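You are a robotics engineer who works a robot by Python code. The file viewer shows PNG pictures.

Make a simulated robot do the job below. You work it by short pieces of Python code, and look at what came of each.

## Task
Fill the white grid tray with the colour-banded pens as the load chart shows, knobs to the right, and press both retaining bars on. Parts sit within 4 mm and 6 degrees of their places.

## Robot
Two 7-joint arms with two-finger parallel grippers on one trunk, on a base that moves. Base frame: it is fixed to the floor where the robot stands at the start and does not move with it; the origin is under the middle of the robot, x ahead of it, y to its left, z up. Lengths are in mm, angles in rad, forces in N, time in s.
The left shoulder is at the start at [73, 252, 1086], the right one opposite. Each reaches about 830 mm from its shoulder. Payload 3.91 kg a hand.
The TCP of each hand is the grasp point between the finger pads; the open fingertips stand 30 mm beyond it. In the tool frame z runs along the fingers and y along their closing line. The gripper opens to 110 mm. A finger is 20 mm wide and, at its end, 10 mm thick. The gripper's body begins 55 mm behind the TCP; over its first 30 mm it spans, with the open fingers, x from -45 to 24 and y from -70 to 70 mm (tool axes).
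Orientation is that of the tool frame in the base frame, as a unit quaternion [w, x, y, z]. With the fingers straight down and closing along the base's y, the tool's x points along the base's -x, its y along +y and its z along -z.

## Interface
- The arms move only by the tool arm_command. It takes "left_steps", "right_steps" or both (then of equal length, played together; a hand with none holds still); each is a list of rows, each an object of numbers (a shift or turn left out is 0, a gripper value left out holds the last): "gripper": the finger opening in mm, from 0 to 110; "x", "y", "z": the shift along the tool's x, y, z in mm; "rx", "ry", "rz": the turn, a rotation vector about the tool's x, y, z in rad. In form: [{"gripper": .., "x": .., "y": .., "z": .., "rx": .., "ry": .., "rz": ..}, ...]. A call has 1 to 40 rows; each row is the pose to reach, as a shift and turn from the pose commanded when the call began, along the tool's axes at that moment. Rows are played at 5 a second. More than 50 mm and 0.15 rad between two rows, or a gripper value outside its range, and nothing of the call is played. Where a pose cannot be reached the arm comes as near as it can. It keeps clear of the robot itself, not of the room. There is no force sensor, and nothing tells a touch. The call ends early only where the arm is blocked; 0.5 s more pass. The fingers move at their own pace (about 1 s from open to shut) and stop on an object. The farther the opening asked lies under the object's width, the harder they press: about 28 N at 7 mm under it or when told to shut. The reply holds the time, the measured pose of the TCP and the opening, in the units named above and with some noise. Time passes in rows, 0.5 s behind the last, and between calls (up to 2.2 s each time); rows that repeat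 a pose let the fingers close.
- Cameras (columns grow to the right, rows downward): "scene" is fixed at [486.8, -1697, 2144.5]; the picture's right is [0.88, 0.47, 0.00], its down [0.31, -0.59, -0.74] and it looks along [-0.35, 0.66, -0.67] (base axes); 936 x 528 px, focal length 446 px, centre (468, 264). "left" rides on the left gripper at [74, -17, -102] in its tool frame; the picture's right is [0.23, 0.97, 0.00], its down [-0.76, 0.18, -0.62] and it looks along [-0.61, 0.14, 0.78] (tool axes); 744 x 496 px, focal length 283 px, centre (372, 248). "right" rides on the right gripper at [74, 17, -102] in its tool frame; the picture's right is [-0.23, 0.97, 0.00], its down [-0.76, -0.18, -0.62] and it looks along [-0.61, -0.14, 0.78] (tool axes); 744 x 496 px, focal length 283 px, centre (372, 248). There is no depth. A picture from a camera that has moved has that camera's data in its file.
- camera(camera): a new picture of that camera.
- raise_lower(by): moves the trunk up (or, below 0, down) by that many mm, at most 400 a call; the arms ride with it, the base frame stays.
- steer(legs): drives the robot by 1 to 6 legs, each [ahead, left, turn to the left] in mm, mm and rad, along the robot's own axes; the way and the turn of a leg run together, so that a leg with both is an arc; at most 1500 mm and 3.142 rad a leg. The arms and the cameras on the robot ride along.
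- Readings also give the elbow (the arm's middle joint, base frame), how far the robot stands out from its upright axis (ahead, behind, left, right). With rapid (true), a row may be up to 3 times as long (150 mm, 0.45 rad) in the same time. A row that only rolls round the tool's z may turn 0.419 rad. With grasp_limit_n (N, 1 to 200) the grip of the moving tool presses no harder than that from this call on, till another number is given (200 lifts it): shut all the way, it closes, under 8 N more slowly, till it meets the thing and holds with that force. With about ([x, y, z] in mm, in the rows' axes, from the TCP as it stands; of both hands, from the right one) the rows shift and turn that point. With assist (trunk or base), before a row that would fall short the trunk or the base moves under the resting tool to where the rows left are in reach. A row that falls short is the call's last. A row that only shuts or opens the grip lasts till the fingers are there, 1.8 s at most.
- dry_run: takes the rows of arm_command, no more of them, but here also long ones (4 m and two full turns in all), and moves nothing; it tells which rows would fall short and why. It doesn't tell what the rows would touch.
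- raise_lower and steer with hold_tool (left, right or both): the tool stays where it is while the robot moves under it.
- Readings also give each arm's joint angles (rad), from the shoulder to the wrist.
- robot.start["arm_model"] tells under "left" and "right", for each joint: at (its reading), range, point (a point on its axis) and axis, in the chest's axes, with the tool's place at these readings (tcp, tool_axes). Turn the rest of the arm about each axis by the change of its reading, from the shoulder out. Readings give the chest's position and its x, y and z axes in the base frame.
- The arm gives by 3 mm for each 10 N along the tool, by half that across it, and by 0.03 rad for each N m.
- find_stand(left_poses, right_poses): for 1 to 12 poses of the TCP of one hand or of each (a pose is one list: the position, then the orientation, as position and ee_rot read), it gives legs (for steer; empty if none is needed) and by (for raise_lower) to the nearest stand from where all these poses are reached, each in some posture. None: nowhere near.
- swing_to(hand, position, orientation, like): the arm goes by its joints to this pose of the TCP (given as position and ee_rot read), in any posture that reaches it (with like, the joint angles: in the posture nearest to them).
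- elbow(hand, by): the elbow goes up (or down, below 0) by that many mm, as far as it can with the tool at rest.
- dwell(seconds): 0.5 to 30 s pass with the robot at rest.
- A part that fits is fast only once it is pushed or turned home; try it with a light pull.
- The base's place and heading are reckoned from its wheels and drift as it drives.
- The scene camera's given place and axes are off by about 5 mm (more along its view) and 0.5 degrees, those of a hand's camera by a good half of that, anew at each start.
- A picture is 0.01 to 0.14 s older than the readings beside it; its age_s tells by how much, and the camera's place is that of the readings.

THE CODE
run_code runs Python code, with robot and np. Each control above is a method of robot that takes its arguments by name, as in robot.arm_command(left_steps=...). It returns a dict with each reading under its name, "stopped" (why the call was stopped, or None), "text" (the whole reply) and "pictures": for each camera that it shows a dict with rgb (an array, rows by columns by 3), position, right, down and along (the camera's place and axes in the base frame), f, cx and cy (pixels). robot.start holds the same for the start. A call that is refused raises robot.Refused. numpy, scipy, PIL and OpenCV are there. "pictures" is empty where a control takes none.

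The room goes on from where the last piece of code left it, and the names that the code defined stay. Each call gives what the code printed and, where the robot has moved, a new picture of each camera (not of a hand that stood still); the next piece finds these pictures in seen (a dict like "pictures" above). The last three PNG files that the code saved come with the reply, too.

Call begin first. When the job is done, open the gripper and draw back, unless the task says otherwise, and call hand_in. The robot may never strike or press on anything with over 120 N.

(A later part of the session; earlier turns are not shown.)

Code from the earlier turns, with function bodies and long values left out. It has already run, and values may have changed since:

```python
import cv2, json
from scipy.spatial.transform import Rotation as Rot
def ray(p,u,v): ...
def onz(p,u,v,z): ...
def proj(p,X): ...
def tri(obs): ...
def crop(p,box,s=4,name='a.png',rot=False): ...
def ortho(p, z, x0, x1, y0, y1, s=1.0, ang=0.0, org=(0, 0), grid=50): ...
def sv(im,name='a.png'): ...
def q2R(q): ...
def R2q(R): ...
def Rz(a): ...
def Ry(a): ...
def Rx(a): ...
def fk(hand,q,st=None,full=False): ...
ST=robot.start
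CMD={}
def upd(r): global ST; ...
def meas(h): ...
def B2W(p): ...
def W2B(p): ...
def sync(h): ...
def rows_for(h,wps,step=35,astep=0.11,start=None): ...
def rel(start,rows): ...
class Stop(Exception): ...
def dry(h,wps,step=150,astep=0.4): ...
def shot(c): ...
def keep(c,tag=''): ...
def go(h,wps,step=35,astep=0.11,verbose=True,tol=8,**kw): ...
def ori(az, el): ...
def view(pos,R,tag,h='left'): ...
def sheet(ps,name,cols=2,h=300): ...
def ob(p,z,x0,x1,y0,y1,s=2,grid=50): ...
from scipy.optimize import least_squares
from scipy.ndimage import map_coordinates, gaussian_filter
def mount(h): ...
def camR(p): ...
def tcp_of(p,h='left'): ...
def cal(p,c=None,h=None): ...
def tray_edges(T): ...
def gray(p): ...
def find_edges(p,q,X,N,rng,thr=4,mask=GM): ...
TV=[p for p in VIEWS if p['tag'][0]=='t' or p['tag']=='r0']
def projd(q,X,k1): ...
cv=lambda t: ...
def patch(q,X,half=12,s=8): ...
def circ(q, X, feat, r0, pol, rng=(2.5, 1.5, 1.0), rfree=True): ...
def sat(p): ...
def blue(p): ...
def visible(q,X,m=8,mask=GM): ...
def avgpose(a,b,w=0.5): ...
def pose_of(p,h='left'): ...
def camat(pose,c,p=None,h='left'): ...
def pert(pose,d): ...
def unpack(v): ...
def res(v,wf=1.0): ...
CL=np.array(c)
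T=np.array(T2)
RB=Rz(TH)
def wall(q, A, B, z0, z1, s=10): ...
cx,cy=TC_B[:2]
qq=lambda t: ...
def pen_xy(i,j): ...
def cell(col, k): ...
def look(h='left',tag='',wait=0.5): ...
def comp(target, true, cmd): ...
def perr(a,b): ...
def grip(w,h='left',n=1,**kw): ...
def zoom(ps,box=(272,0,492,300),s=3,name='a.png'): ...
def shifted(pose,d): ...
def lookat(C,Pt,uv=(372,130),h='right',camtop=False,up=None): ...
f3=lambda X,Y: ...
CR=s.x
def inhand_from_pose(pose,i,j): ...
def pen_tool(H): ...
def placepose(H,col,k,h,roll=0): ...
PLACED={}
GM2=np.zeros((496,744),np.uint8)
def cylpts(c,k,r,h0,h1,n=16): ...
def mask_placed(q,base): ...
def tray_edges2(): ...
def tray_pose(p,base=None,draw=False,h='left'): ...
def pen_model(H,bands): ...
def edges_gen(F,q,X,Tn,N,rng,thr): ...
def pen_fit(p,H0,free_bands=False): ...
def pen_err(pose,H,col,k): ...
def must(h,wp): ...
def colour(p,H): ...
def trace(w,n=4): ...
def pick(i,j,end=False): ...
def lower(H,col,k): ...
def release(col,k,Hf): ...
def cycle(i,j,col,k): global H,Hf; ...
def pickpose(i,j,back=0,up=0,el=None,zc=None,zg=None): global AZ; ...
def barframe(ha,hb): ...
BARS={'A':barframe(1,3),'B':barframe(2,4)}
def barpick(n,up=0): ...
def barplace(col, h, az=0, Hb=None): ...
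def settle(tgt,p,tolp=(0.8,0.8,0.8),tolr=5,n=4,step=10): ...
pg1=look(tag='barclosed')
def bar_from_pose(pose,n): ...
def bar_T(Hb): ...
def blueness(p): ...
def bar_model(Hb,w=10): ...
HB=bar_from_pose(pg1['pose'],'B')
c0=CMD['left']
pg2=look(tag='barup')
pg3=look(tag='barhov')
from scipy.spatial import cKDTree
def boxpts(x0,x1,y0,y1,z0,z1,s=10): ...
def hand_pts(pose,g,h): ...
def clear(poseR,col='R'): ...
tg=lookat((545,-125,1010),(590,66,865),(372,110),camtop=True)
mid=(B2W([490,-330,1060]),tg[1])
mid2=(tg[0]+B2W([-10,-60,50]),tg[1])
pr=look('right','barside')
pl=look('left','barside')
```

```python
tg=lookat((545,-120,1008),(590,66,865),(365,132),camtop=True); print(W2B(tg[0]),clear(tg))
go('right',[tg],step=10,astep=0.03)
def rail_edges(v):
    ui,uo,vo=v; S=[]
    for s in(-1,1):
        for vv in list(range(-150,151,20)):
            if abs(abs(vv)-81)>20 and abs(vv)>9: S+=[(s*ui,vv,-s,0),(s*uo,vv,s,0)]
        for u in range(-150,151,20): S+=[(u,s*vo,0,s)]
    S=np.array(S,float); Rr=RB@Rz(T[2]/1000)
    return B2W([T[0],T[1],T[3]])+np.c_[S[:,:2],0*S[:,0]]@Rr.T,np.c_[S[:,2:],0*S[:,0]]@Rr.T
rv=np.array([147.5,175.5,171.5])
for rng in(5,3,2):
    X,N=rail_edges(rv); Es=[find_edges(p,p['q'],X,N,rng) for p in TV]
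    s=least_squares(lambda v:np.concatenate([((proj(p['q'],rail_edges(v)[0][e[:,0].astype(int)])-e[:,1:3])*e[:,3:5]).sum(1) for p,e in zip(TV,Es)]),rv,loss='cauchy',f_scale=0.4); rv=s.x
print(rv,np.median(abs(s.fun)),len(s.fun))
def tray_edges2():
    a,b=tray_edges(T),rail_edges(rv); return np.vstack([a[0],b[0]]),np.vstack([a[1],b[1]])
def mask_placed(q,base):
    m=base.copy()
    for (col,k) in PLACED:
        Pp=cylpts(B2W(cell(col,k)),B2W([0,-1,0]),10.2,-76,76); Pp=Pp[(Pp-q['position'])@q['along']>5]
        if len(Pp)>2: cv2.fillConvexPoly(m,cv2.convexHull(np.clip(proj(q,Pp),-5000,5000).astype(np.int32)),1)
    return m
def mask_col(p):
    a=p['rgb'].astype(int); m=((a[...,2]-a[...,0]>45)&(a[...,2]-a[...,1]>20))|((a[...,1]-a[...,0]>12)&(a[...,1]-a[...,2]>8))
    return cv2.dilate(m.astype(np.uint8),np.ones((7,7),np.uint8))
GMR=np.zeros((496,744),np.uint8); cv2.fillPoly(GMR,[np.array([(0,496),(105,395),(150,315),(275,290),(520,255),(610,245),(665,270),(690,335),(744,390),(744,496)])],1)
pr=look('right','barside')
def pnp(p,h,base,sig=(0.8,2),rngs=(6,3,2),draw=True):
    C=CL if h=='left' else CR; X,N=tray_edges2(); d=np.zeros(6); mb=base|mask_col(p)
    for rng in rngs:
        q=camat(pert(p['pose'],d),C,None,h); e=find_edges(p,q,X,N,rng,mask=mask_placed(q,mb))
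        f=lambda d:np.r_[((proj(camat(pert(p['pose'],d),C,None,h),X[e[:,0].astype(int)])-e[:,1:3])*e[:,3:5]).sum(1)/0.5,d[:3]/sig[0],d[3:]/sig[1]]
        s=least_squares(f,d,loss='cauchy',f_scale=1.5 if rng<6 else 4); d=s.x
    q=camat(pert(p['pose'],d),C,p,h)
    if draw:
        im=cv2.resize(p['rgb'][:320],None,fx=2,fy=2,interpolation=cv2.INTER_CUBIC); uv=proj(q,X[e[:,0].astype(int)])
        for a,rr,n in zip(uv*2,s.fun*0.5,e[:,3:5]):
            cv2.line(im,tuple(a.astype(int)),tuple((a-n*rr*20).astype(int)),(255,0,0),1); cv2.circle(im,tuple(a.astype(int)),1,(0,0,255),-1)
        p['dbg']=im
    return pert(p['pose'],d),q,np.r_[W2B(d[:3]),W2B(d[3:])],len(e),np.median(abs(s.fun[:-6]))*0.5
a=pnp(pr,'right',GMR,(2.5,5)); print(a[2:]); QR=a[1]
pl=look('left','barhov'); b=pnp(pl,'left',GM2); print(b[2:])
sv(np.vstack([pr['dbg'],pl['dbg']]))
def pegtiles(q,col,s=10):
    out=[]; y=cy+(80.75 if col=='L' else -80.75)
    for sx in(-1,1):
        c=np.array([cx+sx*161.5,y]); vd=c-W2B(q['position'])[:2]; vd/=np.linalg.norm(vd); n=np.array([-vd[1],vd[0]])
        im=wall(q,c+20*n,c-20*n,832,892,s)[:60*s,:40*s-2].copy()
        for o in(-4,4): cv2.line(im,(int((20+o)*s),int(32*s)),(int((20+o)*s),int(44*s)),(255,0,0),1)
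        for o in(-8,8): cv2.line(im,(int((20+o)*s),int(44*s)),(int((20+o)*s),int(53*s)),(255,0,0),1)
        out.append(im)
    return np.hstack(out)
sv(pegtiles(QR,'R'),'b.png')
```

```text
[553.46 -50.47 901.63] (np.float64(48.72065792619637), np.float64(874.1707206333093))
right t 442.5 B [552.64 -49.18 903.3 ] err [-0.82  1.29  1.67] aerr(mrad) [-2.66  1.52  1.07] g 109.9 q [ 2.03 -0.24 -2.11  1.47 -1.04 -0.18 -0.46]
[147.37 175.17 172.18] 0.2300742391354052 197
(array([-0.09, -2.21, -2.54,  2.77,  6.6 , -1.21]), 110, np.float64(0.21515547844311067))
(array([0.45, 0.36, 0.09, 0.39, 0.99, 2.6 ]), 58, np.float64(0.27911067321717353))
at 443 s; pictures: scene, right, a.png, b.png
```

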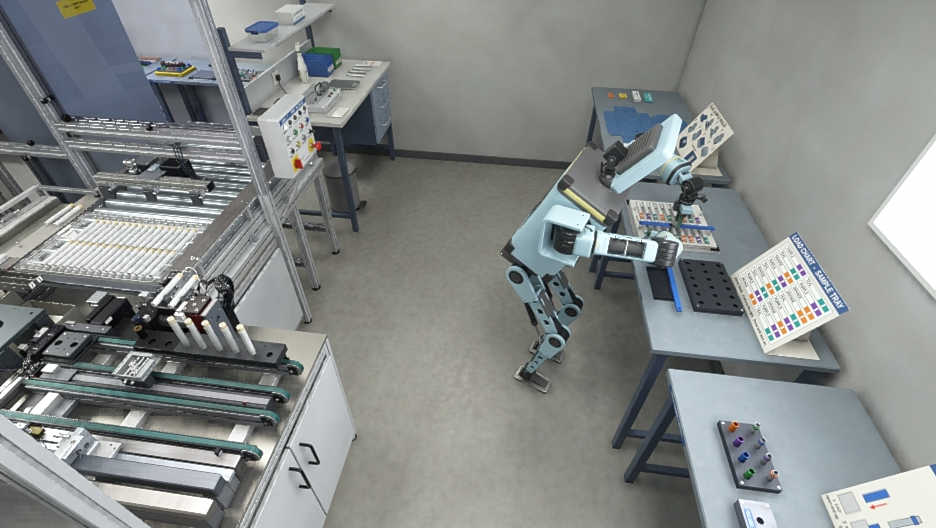

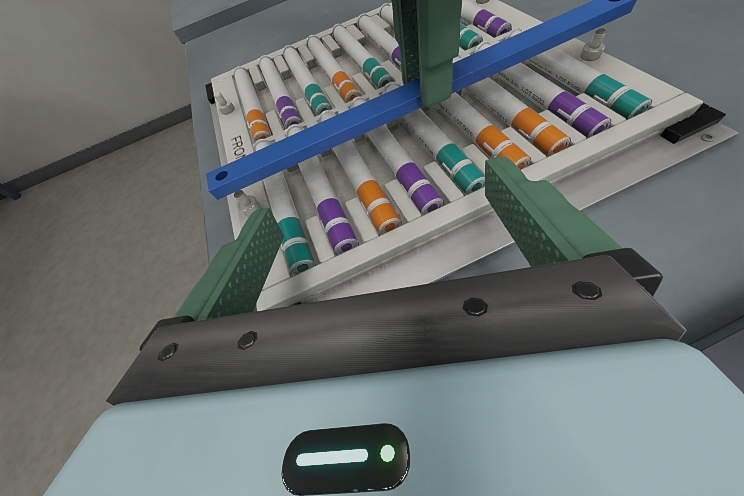

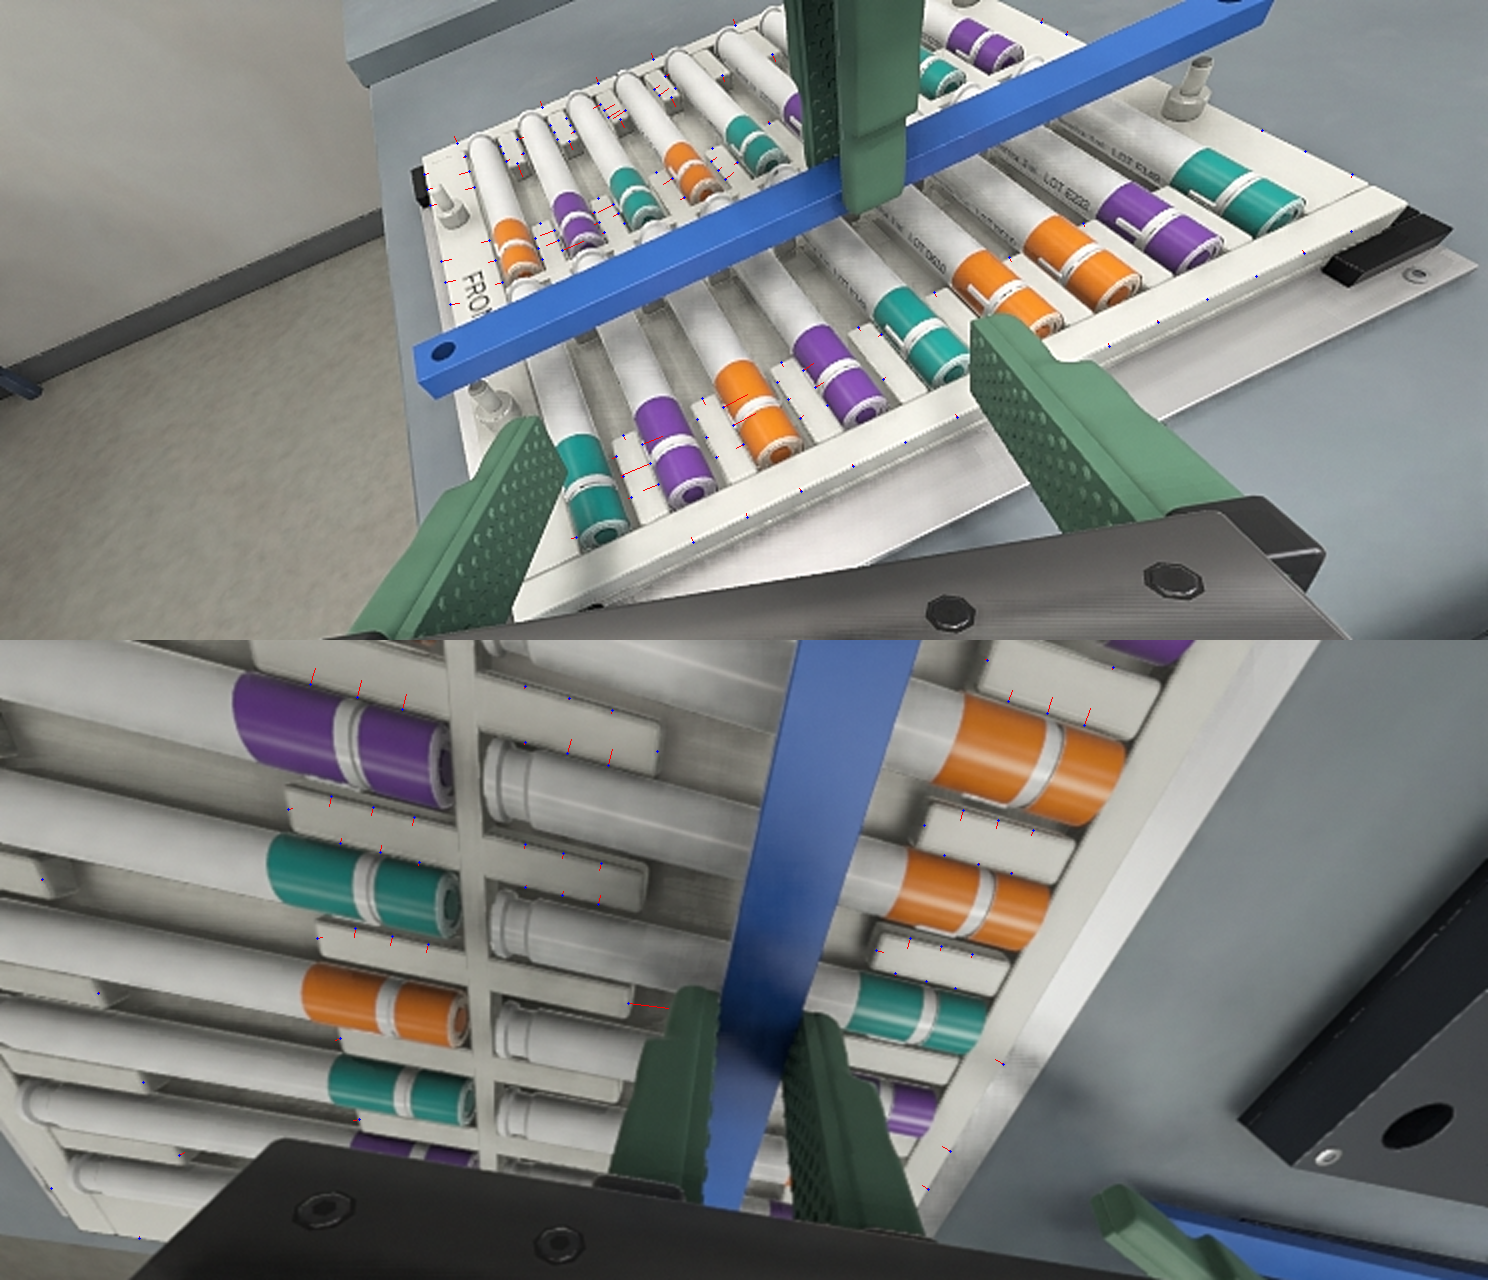

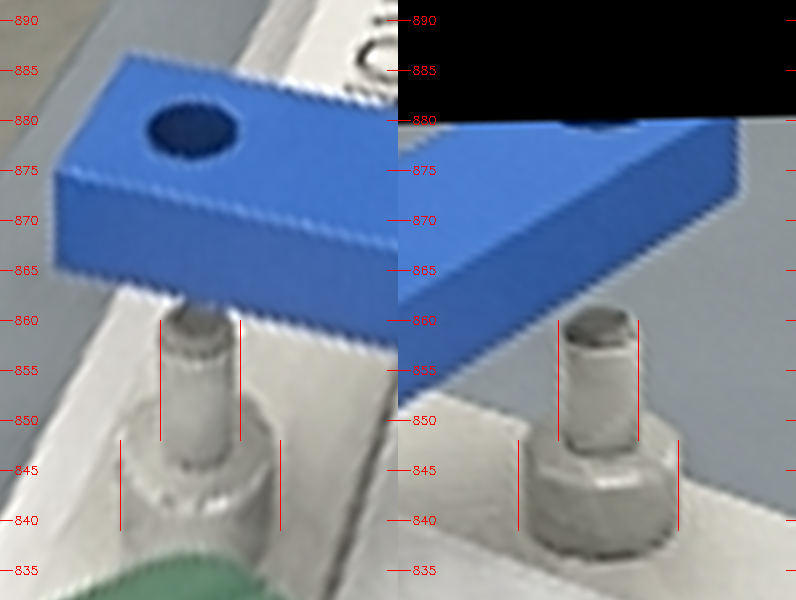

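```python
def bar_world(v,col):
    y=cy+(80.75 if col=='L' else -80.75)
    return B2W([cx+v[0],y+v[1],856+v[2]]),RB@Rot.from_rotvec(np.array(v[3:6])/1000).as_matrix()
def bar_sil(v,col,campos,xs):
    c,Rb=bar_world(v,col); o=Rb.T@(campos-c); w,t=v[6],v[7]; X=[];N=[]
    for s in(-1,1):
        z=-t if s*o[1]>w else 0
        for x in xs: X.append((x,s*w,z)); N.append((0,s,0) if z==0 else (0,s*0.7,-0.7))
    return c+np.array(X)@Rb.T,np.tile(Rb[:,0],(len(X),1)),np.array(N)@Rb.T
def mask_green(p):
    a=p['rgb'].astype(int); m=(a[...,1]-a[...,0]>10)&(a[...,1]-a[...,2]>6)|((a[...,2]-a[...,1]>25)&(a[...,0]-a[...,1]>15))|(a[...,0]-a[...,2]>50)|((a[...,1]-a[...,0]>40)&(a[...,1]-a[...,2]>-10))
    m=cv2.morphologyEx(m.astype(np.uint8),cv2.MORPH_OPEN,np.ones((3,3),np.uint8))
    return cv2.dilate(m,np.ones((9,9),np.uint8))
XS=np.arange(-165,166,5.)
GM3=np.zeros((496,744),np.uint8); cv2.fillPoly(GM3,[np.array([(0,365),(52,322),(134,244),(296,262),(318,196),(336,166),(420,178),(448,220),(468,292),(614,318),(684,396),(744,436),(744,496),(0,496)])],1)
def bar_fit(views,col,v0,sig=(2,2,2,3,10,10,0.3,0.4),draw=False):
    v0=np.array(v0,float); v=v0.copy()
    for rng in(5,2.5):
        Es=[];Hs=[]
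        for p,q,m in views:
            e=edges_gen(blueness(p),q,*bar_sil(v,col,q['position'],XS),rng,12); mm=m|mask_green(p)
            e=e[mm[e[:,2].astype(int),e[:,1].astype(int)]==0]; Es.append(e)
            c,Rb=bar_world(v,col)
            for s in(-1,1):
                X=c+Rb[:,0]*161.5*s
                if visible(q,X,5,m):
                    Xc,r,rms,st=circ(q,X,blue(p),4.4,-1)
                    if rms<0.35 and 3.6<r<5.2: Hs.append((q,s,proj(q,Xc)))
        def f(v):
            o=[((proj(q,bar_sil(v,col,q['position'],XS)[0][e[:,0].astype(int)])-e[:,1:3])*e[:,3:5]).sum(1)/0.8 for (p,q,m),e in zip(views,Es)]
            c,Rb=bar_world(v,col)
            return np.concatenate(o+[(proj(q,c+Rb[:,0]*161.5*s)-uv)/0.25 for q,s,uv in Hs]+[(v-v0)/sig])
        s_=least_squares(f,v,loss='soft_l1',f_scale=1.0); v=s_.x
    c,Rb=bar_world(v,col); y=cy+(80.75 if col=='L' else -80.75)
    ends=[W2B(c+Rb[:,0]*161.5*s)-[cx+161.5*s,y,856] for s in(-1,1)]
    nh=2*len(Hs)
    print('   bar',v,'front',ends[0],'back',ends[1],'n',[len(e) for e in Es],'holes',np.round(s_.fun[len(s_.fun)-8-nh:len(s_.fun)-8]*0.25,2))
    return v,ends
def bar_v(pose,Hb,col):
    c,Rb=bar_T(Hb); cw=W2B(pose[0]+pose[1]@c); Rw=RB.T@pose[1]@Rb@np.diag([1.,-1,-1])
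    return np.r_[cw-[cx,cy+(80.75 if col=='L' else -80.75),856],Rot.from_matrix(Rw).as_rotvec()*1000,10,8]
def bar_state(col,wait=0.5,refit=True):
    global QR
    pl=look('left','bar',wait); pr=look('right','bar',0); b=pnp(pl,'left',GM2,draw=False)
    v0=bar_v(b[0],HB,col); print('   hand',v0[:6],'pnp',b[2],b[3])
    q=dict(QR); q['rgb']=pr['rgb']
    v,ends=bar_fit([(pl,b[1],GM3),(pr,q,GMR)],col,v0)
    return v,v0,ends,pl,pr,q
def bar_move(v,col,h,step=5,tgt=(0,0,0,0,0)):
    # move the hand so that the bar (now at v) comes to height h over its seat
    c,Rb=bar_world(v,col); c2,Rb2=bar_world([tgt[0],tgt[1],h,v[3]*0.3+tgt[2],tgt[3],tgt[4]],col); dR=Rb2@Rb.T
    p0,R0_=CMD['left']; go('left',[(c2+dR@(p0-c),dR@R0_)],step=step,verbose=False)
st=bar_state('R')
bar_move(st[0],'R',16)
st=bar_state('R'); sv(pegtiles(st[5],'R'),'b.png')
```

```text
hand [ 0.83 -0.28 25.34 -2.11 -2.61  2.82] pnp [0.46 0.35 0.09 0.42 0.99 2.59] 58
   bar [-0.41 -0.5  24.16 -2.18 -2.39  5.51  9.7   9.41] front [-0.41 -1.39 23.77] back [-0.41  0.39 24.54] n [25, 113] holes [0.06 0.13]
   hand [ 1.32  1.08 16.91 -2.14 -2.26  3.2 ] pnp [-0.28  0.86  0.2   0.79  1.3   1.78] 56
   bar [ 0.11  0.95 15.61 -2.06 -3.84  3.57  9.7   9.42] front [ 0.12  0.37 14.99] back [ 0.11  1.53 16.23] n [25, 117] holes [ 0.17 -0.02 -0.17  0.03]
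at 445 s; pictures: scene, left, b.png
```

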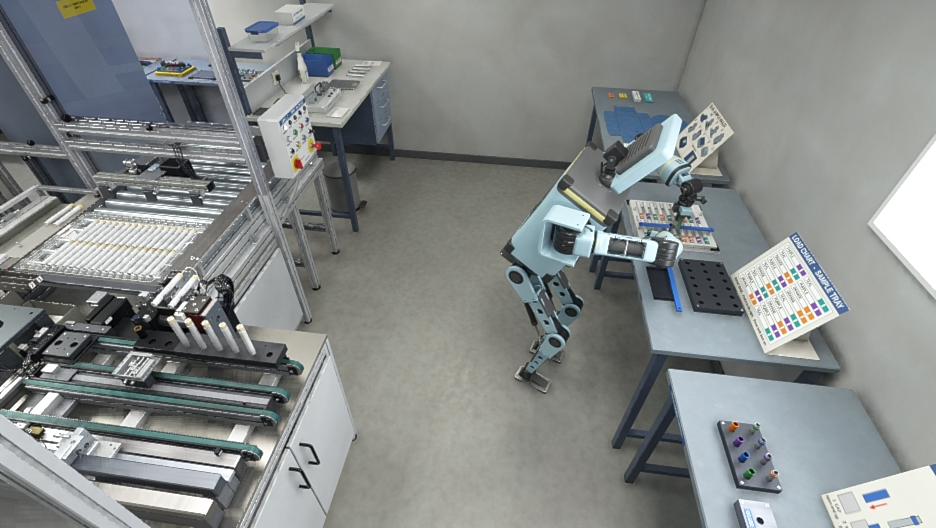

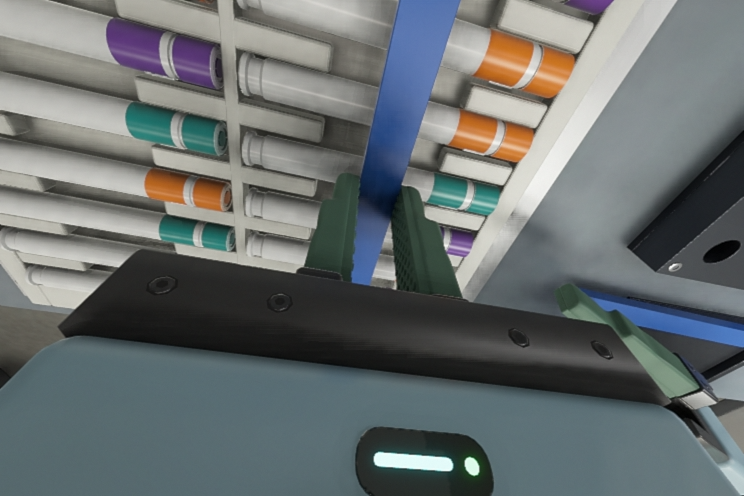

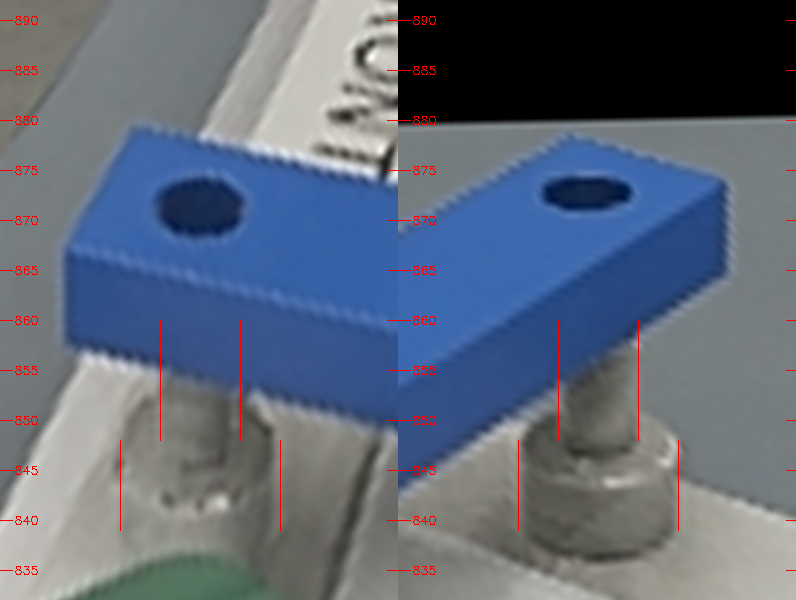

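```python
for it in range(5):
    bar_move(st[0],'R',14.8); st=bar_state('R')
    if max(np.hypot(*e[:2]) for e in st[2])<0.5: break
sv(pegtiles(st[5],'R'),'b.png')
```

```text
hand [ 1.53  0.18 16.61 -3.4   6.12 -5.97] pnp [ 0.23  0.21 -0.21  0.44  1.57  2.39] 56
   bar [ 0.29  0.05 15.33 -3.52  4.82 -5.56  9.69  9.48] front [ 0.29  0.95 16.11] back [ 0.28 -0.85 14.55] n [25, 118] holes [ 0.18  0.04 -0.09  0.12]
   hand [ 1.42  0.12 16.13  2.34  0.53  2.33] pnp [ 0.07 -0.08 -0.35 -0.33  0.75  0.95] 54
   bar [ 0.05  0.02 14.79  2.38 -0.88  2.11  9.7   9.46] front [ 0.05 -0.32 14.65] back [ 0.05  0.36 14.93] n [25, 119] holes [ 0.22 -0.06 -0.21  0.11]
at 447 s; pictures: scene, b.png
```

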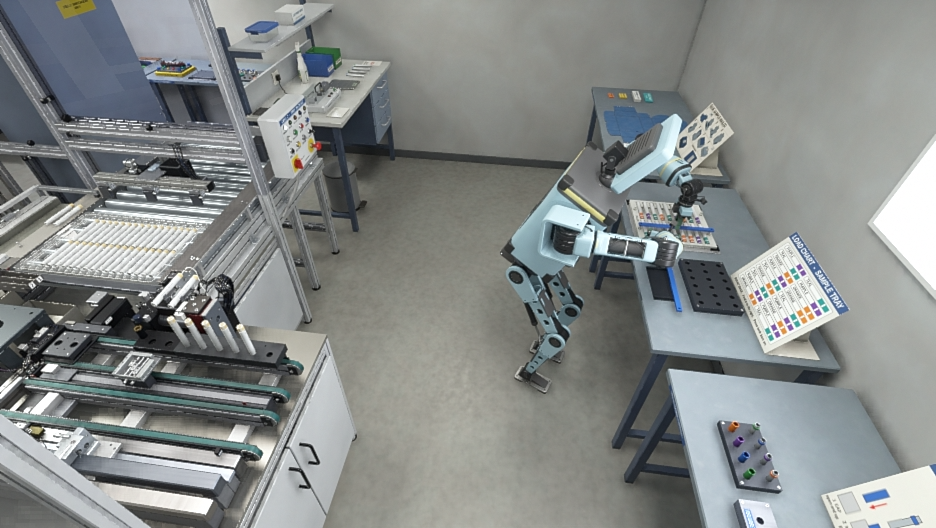

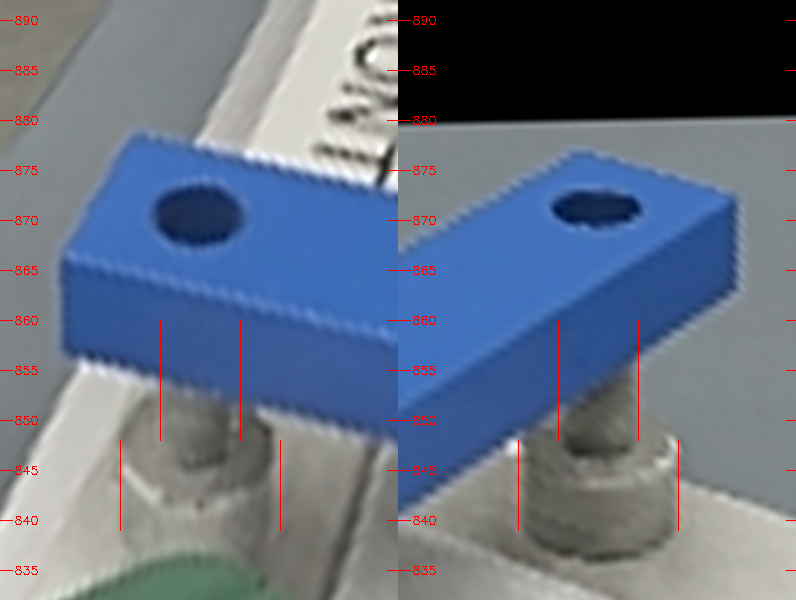

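```python
go('left',[shifted(CMD['left'],[0,0,-4.5])],step=2.3)
st=bar_state('R'); sv(pegtiles(st[5],'R'),'b.png')
```

```text
left t 448.0 B [641.41  66.81 892.  ] err [1.27 0.91 0.37] aerr(mrad) [-3.82 -2.06  1.8 ] g 18.6 q [ 2.33  1.39 -2.1   1.99 -1.61  1.34  0.95]
   hand [ 1.37  0.15 11.66  1.88  0.81  0.96] pnp [ 0.19 -0.17 -0.41 -0.35  1.28  2.24] 52
   bar [ 0.07 -0.   10.29  1.9  -0.52  1.42  9.7   9.45] front [ 0.07 -0.23 10.2 ] back [ 0.07  0.23 10.37] n [25, 117] holes [ 0.12 -0.03 -0.09  0.09]
at 448 s; pictures: scene, left, b.png
```

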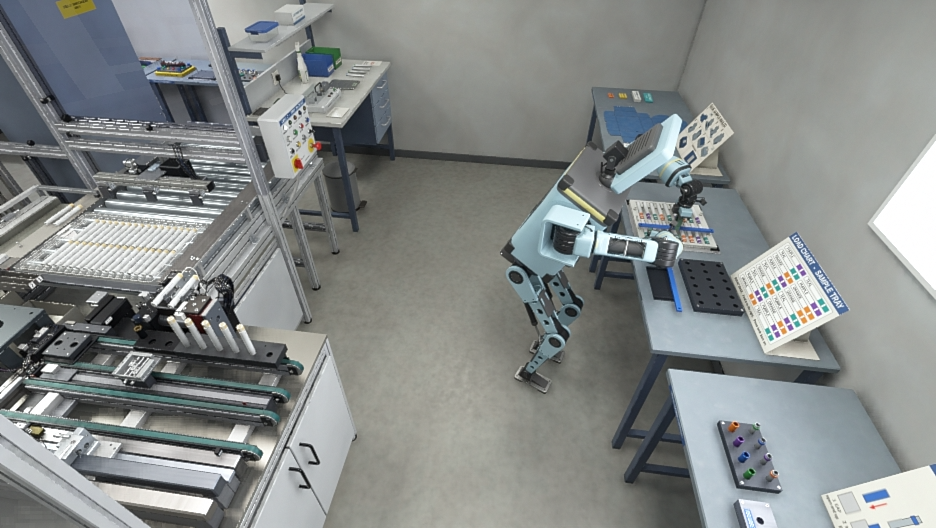

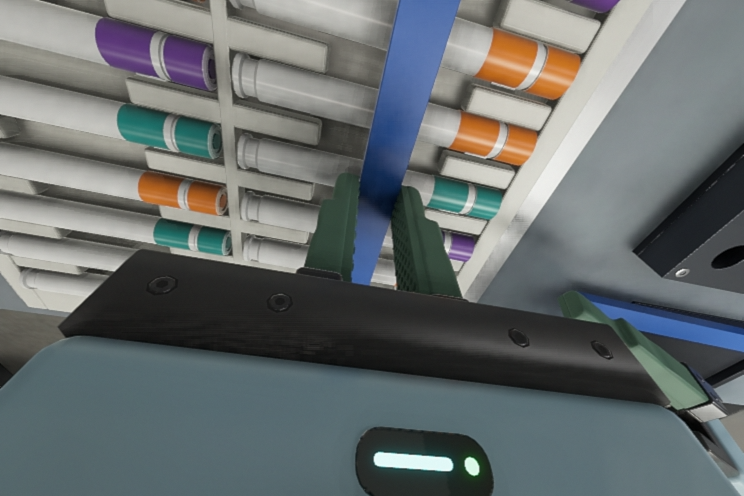

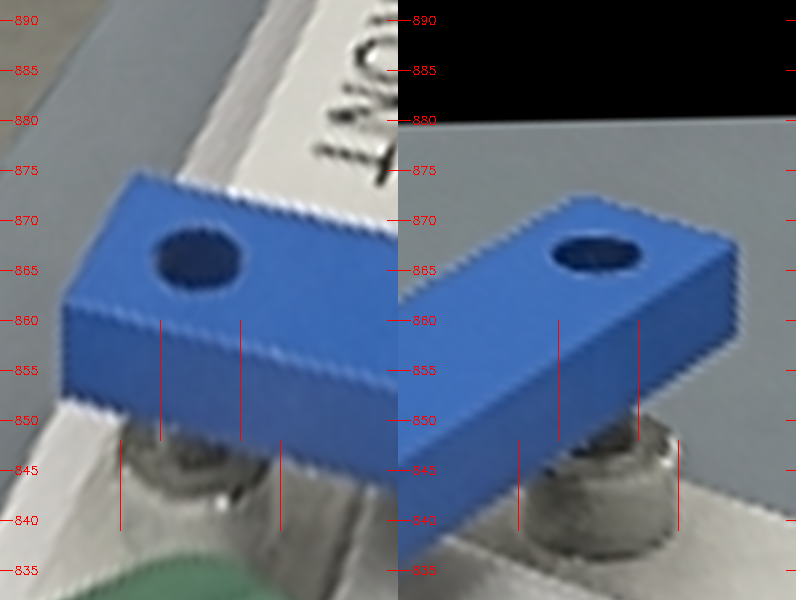

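```python
for it in range(3):
    h0=st[0][2]
    go('left',[shifted(CMD['left'],[0,0,-3])]); st=bar_state('R')
    if h0-st[0][2]<1.5: break
sv(pegtiles(st[5],'R'),'b.png')
```

```text
left t 449.1 B [641.05  65.56 888.9 ] err [ 0.9  -0.34  0.27] aerr(mrad) [-3.82 -2.06  1.8 ] g 18.6 q [ 2.33  1.39 -2.1   1.98 -1.62  1.33  0.95]
   hand [1.35 0.17 8.1  2.14 0.04 1.12] pnp [ 0.44  0.69 -0.16  0.13  1.31  2.5 ] 52
   bar [ 0.25  0.    6.77  2.12 -0.4   2.15  9.7   9.44] front [ 0.25 -0.35  6.71] back [0.25 0.35 6.84] n [25, 117] holes [ 0.09 -0.02 -0.05  0.12]
left t 450.1 B [641.01  66.32 885.3 ] err [ 0.87  0.42 -0.33] aerr(mrad) [-3.82 -2.06  1.8 ] g 18.6 q [ 2.32  1.38 -2.1   1.98 -1.62  1.33  0.96]
   hand [1.34 0.16 5.11 1.86 0.1  1.17] pnp [ 0.36 -0.03 -0.01 -0.46  0.52  2.55] 51
   bar [ 0.58 -0.07  3.82  1.87  1.2   3.7   9.72  9.34] front [ 0.58 -0.66  4.01] back [0.58 0.53 3.63] n [25, 115] holes [0.04 0.06]
left t 451.0 B [641.28  65.9  883.9 ] err [ 1.14 -0.    1.27] aerr(mrad) [-3.82 -2.06  1.8 ] g 18.6 q [ 2.31  1.38 -2.1   1.98 -1.62  1.32  0.96]
   hand [0.84 0.09 3.02 1.39 0.09 1.09] pnp [-0.09  0.36 -0.35  0.16  0.73  2.52] 50
   bar [ 0.05 -0.05  1.65  1.73 -0.83  1.34  9.73  9.32] front [ 0.05 -0.27  1.51] back [0.05 0.16 1.78] n [25, 115] holes [ 0.12 -0.17 -0.39 -0.05]
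at 451 s; pictures: scene, left, b.png
```

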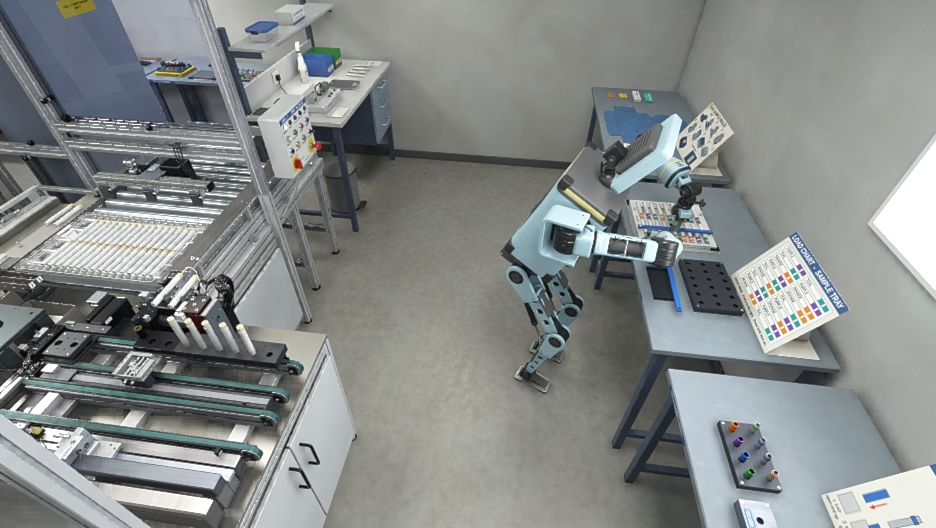

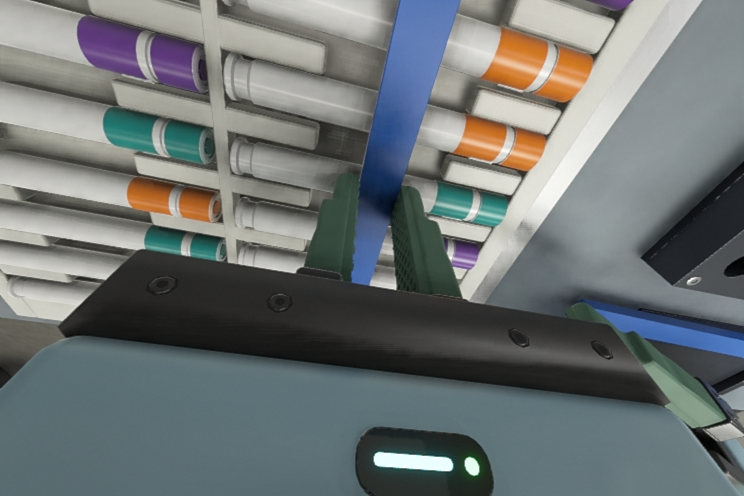

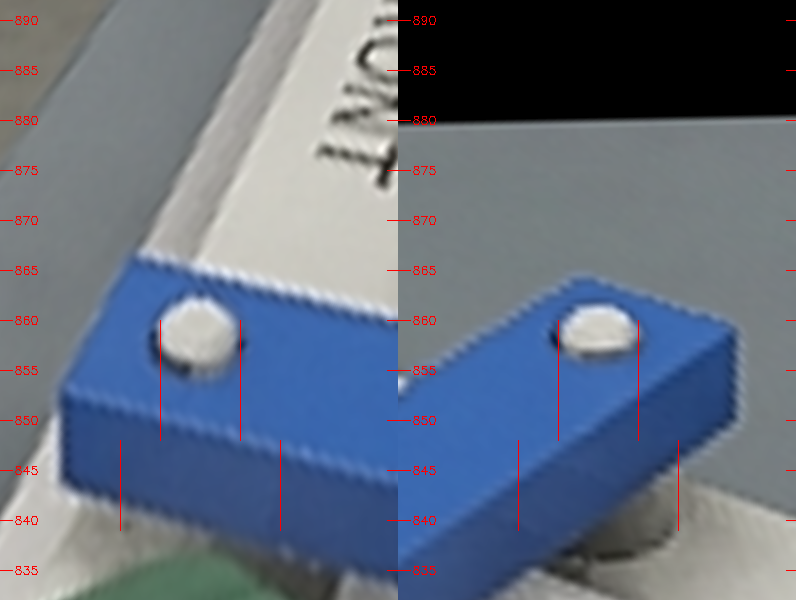

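```python
def bar_alone(col,v0=None):
    pr=look('right','bar',0); q=dict(QR); q['rgb']=pr['rgb']
    v,ends=bar_fit([(pr,q,GMR)],col,[0,0,1,0,0,0,9.7,9.4] if v0 is None else v0,sig=(0.5,0.15,3,2,20,1,0.05,0.1))
    return v,ends,q
print(grip(34)); a0=bar_alone('R')
c0=CMD['left']; go('left',[(*shifted(c0,[0,0,24]),{'step':12})]); print(grip(0)); a1=bar_alone('R')
def presspose(col,u,h,az=0):
    y=cy+(80.75 if col=='L' else -80.75); return B2W([cx+u,y,857.3+31+h]),ori(az,90)
rp=hand_pts(meas('right'),110,'right')
print([round(cKDTree(hand_pts(presspose('R',u,0),0,'left')).query(rp)[0].min()) for u in(-135,0,135)])
def press(col,u,depth=11,az=0):
    go('left',[presspose(col,u,14,az)],verbose=False); p=look(tag='pp',wait=0)
    base=comp(presspose(col,u,3,az),p['pose'],CMD['left']); go('left',[base],step=6,verbose=False)
    out=[]
    for d in (5,8,3+depth):
        go('left',[shifted(base,[0,0,-d])],step=3,verbose=False,tol=25); p=look(tag='press',wait=0)
        out.append((d-3,round(W2B(p['pose'][0])[2]-888.3,1)))
    upd(robot.dwell(seconds=0.7)); print(' press',col,u,'(asked below top, reached above top)',out,perr(p['pose'],presspose(col,u,0,az)))
    a=bar_alone(col)
    go('left',[(*shifted(base,[0,0,0]),{'step':5}),shifted(base,[0,0,12])],verbose=False)
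    return a
a2=press('R',0); a3=bar_alone('R')
sv(np.vstack([pegtiles(a1[2],'R')[200:],pegtiles(a3[2],'R')[200:]]),'b.png')
```

```text
34.1
   bar [-0.67 -0.03  1.93 -0.14 -1.97  0.03  9.7   9.42] front [-0.67 -0.04  1.61] back [-0.67 -0.03  2.24] n [112] holes [ 0.3   0.24 -0.01  0.06]
left t 453.0 B [640.25  67.14 907.6 ] err [0.11 1.24 0.97] aerr(mrad) [-3.82 -2.06  1.8 ] g 34.1 q [ 2.35  1.4  -2.06  1.99 -1.6   1.39  0.95]
0.0
   bar [-0.56 -0.06  1.81 -0.12 -1.94 -0.08  9.7   9.42] front [-0.56 -0.05  1.49] back [-0.56 -0.07  2.12] n [131] holes [ 0.28  0.12 -0.04  0.07]
[35, 47, 108]
 press R 0 (asked below top, reached above top) [(2, np.float64(1.5)), (5, np.float64(1.5)), (11, np.float64(1.6))] [-0.58 -1.96  1.56  0.68 -3.61  5.97]
   bar [ 1.66 -0.07  0.91  0.08 -1.01 -0.44  9.7   9.4 ] front [1.66 0.   0.75] back [ 1.66 -0.14  1.07] n [122] holes [-0.3  -0.24]
   bar [-0.16 -0.09  1.19 -0.08 -1.32 -0.25  9.7   9.42] front [-0.16 -0.05  0.97] back [-0.16 -0.13  1.4 ] n [124] holes [ 0.21  0.08 -0.12  0.01]
at 459 s; pictures: scene, left, b.png
```

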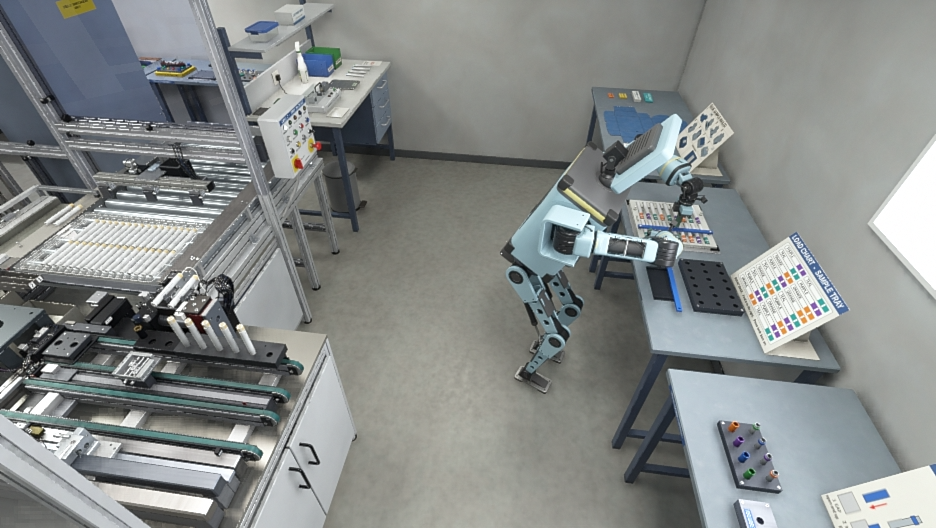

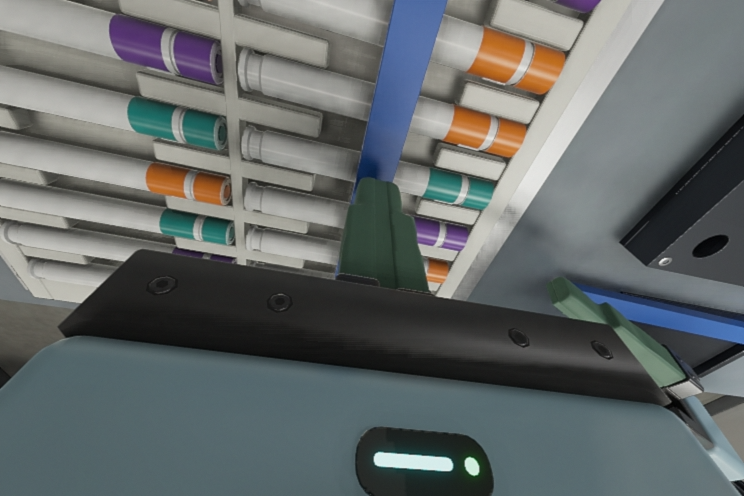

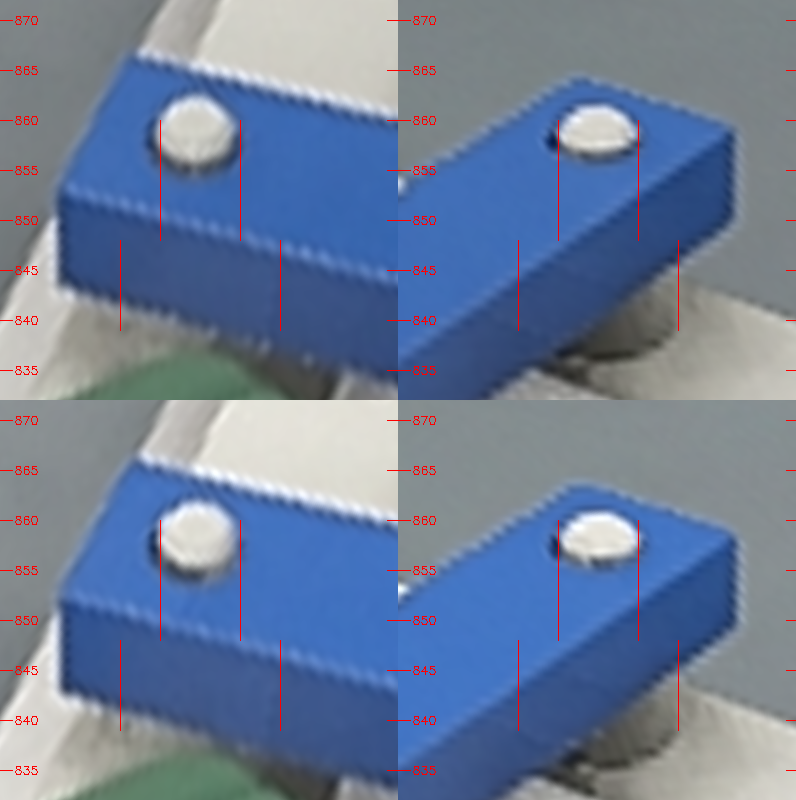

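```python
a4=press('R',-138,10); a5=press('R',138,10); a6=bar_alone('R')
def pull(col,u=17,az=0,lift=4):
    P0=presspose(col,u,-5.5,az)
    go('left',[(*presspose(col,u,14,az),{'g':36})],verbose=False); p=look(tag='pp')
    base=comp(P0,p['pose'],CMD['left']); go('left',[base],step=7,verbose=False)
    w=grip(0,grasp_limit_n=20); p0=look(tag='pull0'); a=bar_alone(col)
    go('left',[shifted(base,[0,0,lift])],step=2,verbose=False); p1=look(tag='pull1'); b=bar_alone(col)
    print(' pull',w,'hand rose',perr(p1['pose'],p0['pose'])[2],'bar rose',b[0][2]-a[0][2])
    go('left',[base],step=2,verbose=False); grip(36)
    go('left',[shifted(base,[0,0,25])],step=12,verbose=False)
    return a,b
a,b=pull('R')
sv(np.vstack([pegtiles(x[2],'R')[200:] for x in (a6,a,b)]),'b.png')
```

```text
press R -138 (asked below top, reached above top) [(2, np.float64(1.1)), (5, np.float64(1.4)), (10, np.float64(1.4))] [ 2.08 -1.41  1.37  3.21 -2.07 -3.55]
   bar [ 0.93  0.02  1.05  0.13 -2.26 -0.06  9.7   9.37] front [0.93 0.03 0.69] back [0.93 0.01 1.42] n [123] holes [-0.29 -0.33 -0.03 -0.09]
 press R 138 (asked below top, reached above top) [(2, np.float64(1.2)), (5, np.float64(1.2)), (10, np.float64(1.1))] [-0.56  1.31  1.13 -2.84 -9.16  1.49]
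   bar [0.4  0.11 0.87 0.05 1.36 0.33 9.7  9.39] front [0.4  0.05 1.09] back [0.4  0.16 0.65] n [122] holes [-0.08  0.41  0.03 -0.36]
   bar [ 0.04 -0.01  1.12  0.06 -1.35 -0.    9.71  9.41] front [ 0.04 -0.01  0.9 ] back [ 0.04 -0.01  1.33] n [127] holes [-0.02 -0.01]
   bar [-0.6  -0.08  1.62  0.05 -2.05 -0.13  9.7   9.4 ] front [-0.6  -0.06  1.29] back [-0.6  -0.1   1.95] n [113] holes [ 0.14 -0.09 -0.18 -0.15]
   bar [-0.82 -0.05  2.57 -0.1  -1.99 -0.01  9.7   9.41] front [-0.82 -0.05  2.25] back [-0.82 -0.05  2.9 ] n [114] holes [ 0.47  0.3  -0.13 -0.17]
 pull 19.7 hand rose 0.20948995088826902 bar rose 0.9579104629999311
at 480 s; pictures: scene, left, b.png
```

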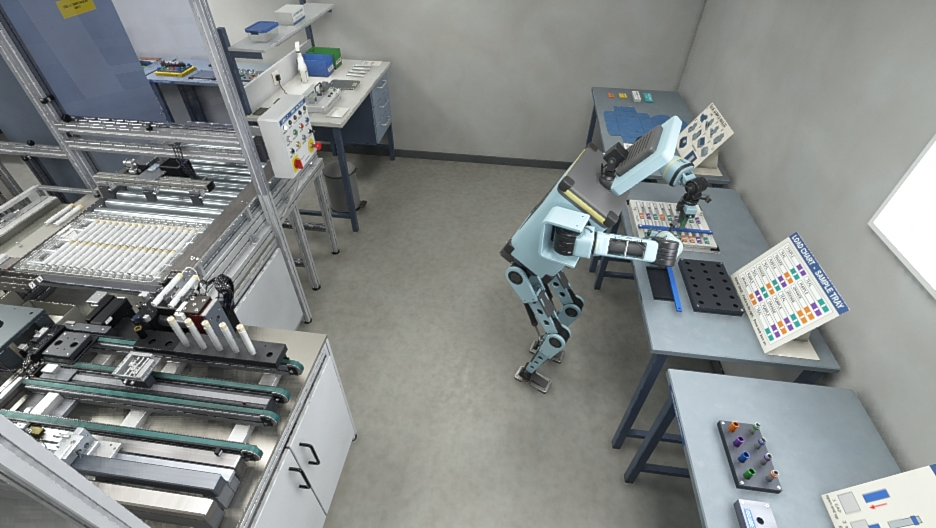

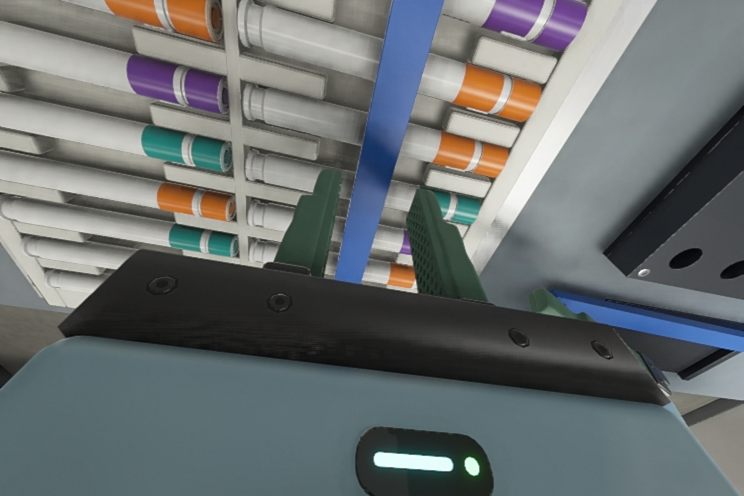

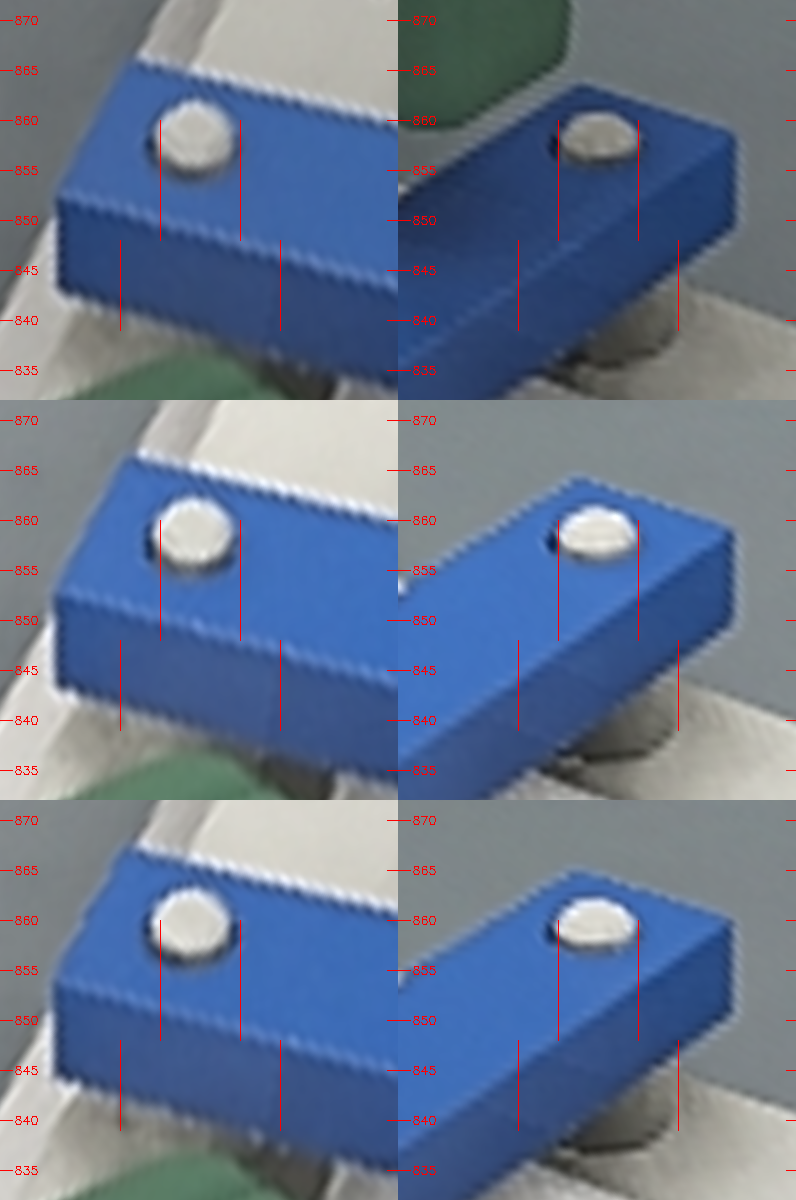

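```python
RV=CMD['right']
go('left',[shifted(CMD['left'],[0,30,60])])
wp=[shifted(RV,[-10,-60,50]),(B2W([490,-330,1060]),RV[1]),(B2W([440,-600,1120]),ori(60,70))]
must('right',wp); go('right',wp); RP2=CMD['right']
wp=[(*barpick('A',110),{'g':44}),barpick('A',22)]
must('left',wp+[barpick('A')]); go('left',wp)
p=look(tag='barpre'); print(perr(p['pose'],barpick('A',22)))
pg0=settle(barpick('A'),p)
print(grip(0,grasp_limit_n=200))
pg1=look(tag='barclosed'); print(perr(pg1['pose'],barpick('A')),pg1['g'])
```

```text
left t 480.3 B [657.26  95.99 968.  ] err [1.12 0.08 0.49] aerr(mrad) [-5.39 -4.5   4.42] g 36.5 q [ 2.29  1.46 -1.78  1.92 -1.53  1.59  0.83]
right t 484.9 B [ 439.15 -596.85 1122.6 ] err [-0.85  3.15  2.6 ] aerr(mrad) [ 6.13 -1.48 -0.26] g 109.9 q [ 2.56  1.05 -1.73  1.87 -1.04  1.48 -0.56]
left t 489.0 B [ 564.53 -289.11  888.3 ] err [ 2.8   0.05 -0.1 ] aerr(mrad) [-1.67 -1.1   5.05] g 44.3 q [ 2.05  0.43 -1.77  1.79 -1.6   1.38  0.12]
[ 2.71  0.58  0.38 -1.14 -1.66  4.76]
   [-0.08 -0.83  0.9  -2.18 -0.33 -4.45]
   [-0.6  -0.16 -0.98 -1.32 -1.58  4.45]
   [ 0.4   0.99  1.04 -2.76 -0.06 -3.07]
   [-0.45 -0.75 -0.38  5.86  1.62  3.88]
19.1
[-0.24 -0.76 -0.37  6.05  1.39  4.19] 19.1
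at 496 s; pictures: scene, right, left
```

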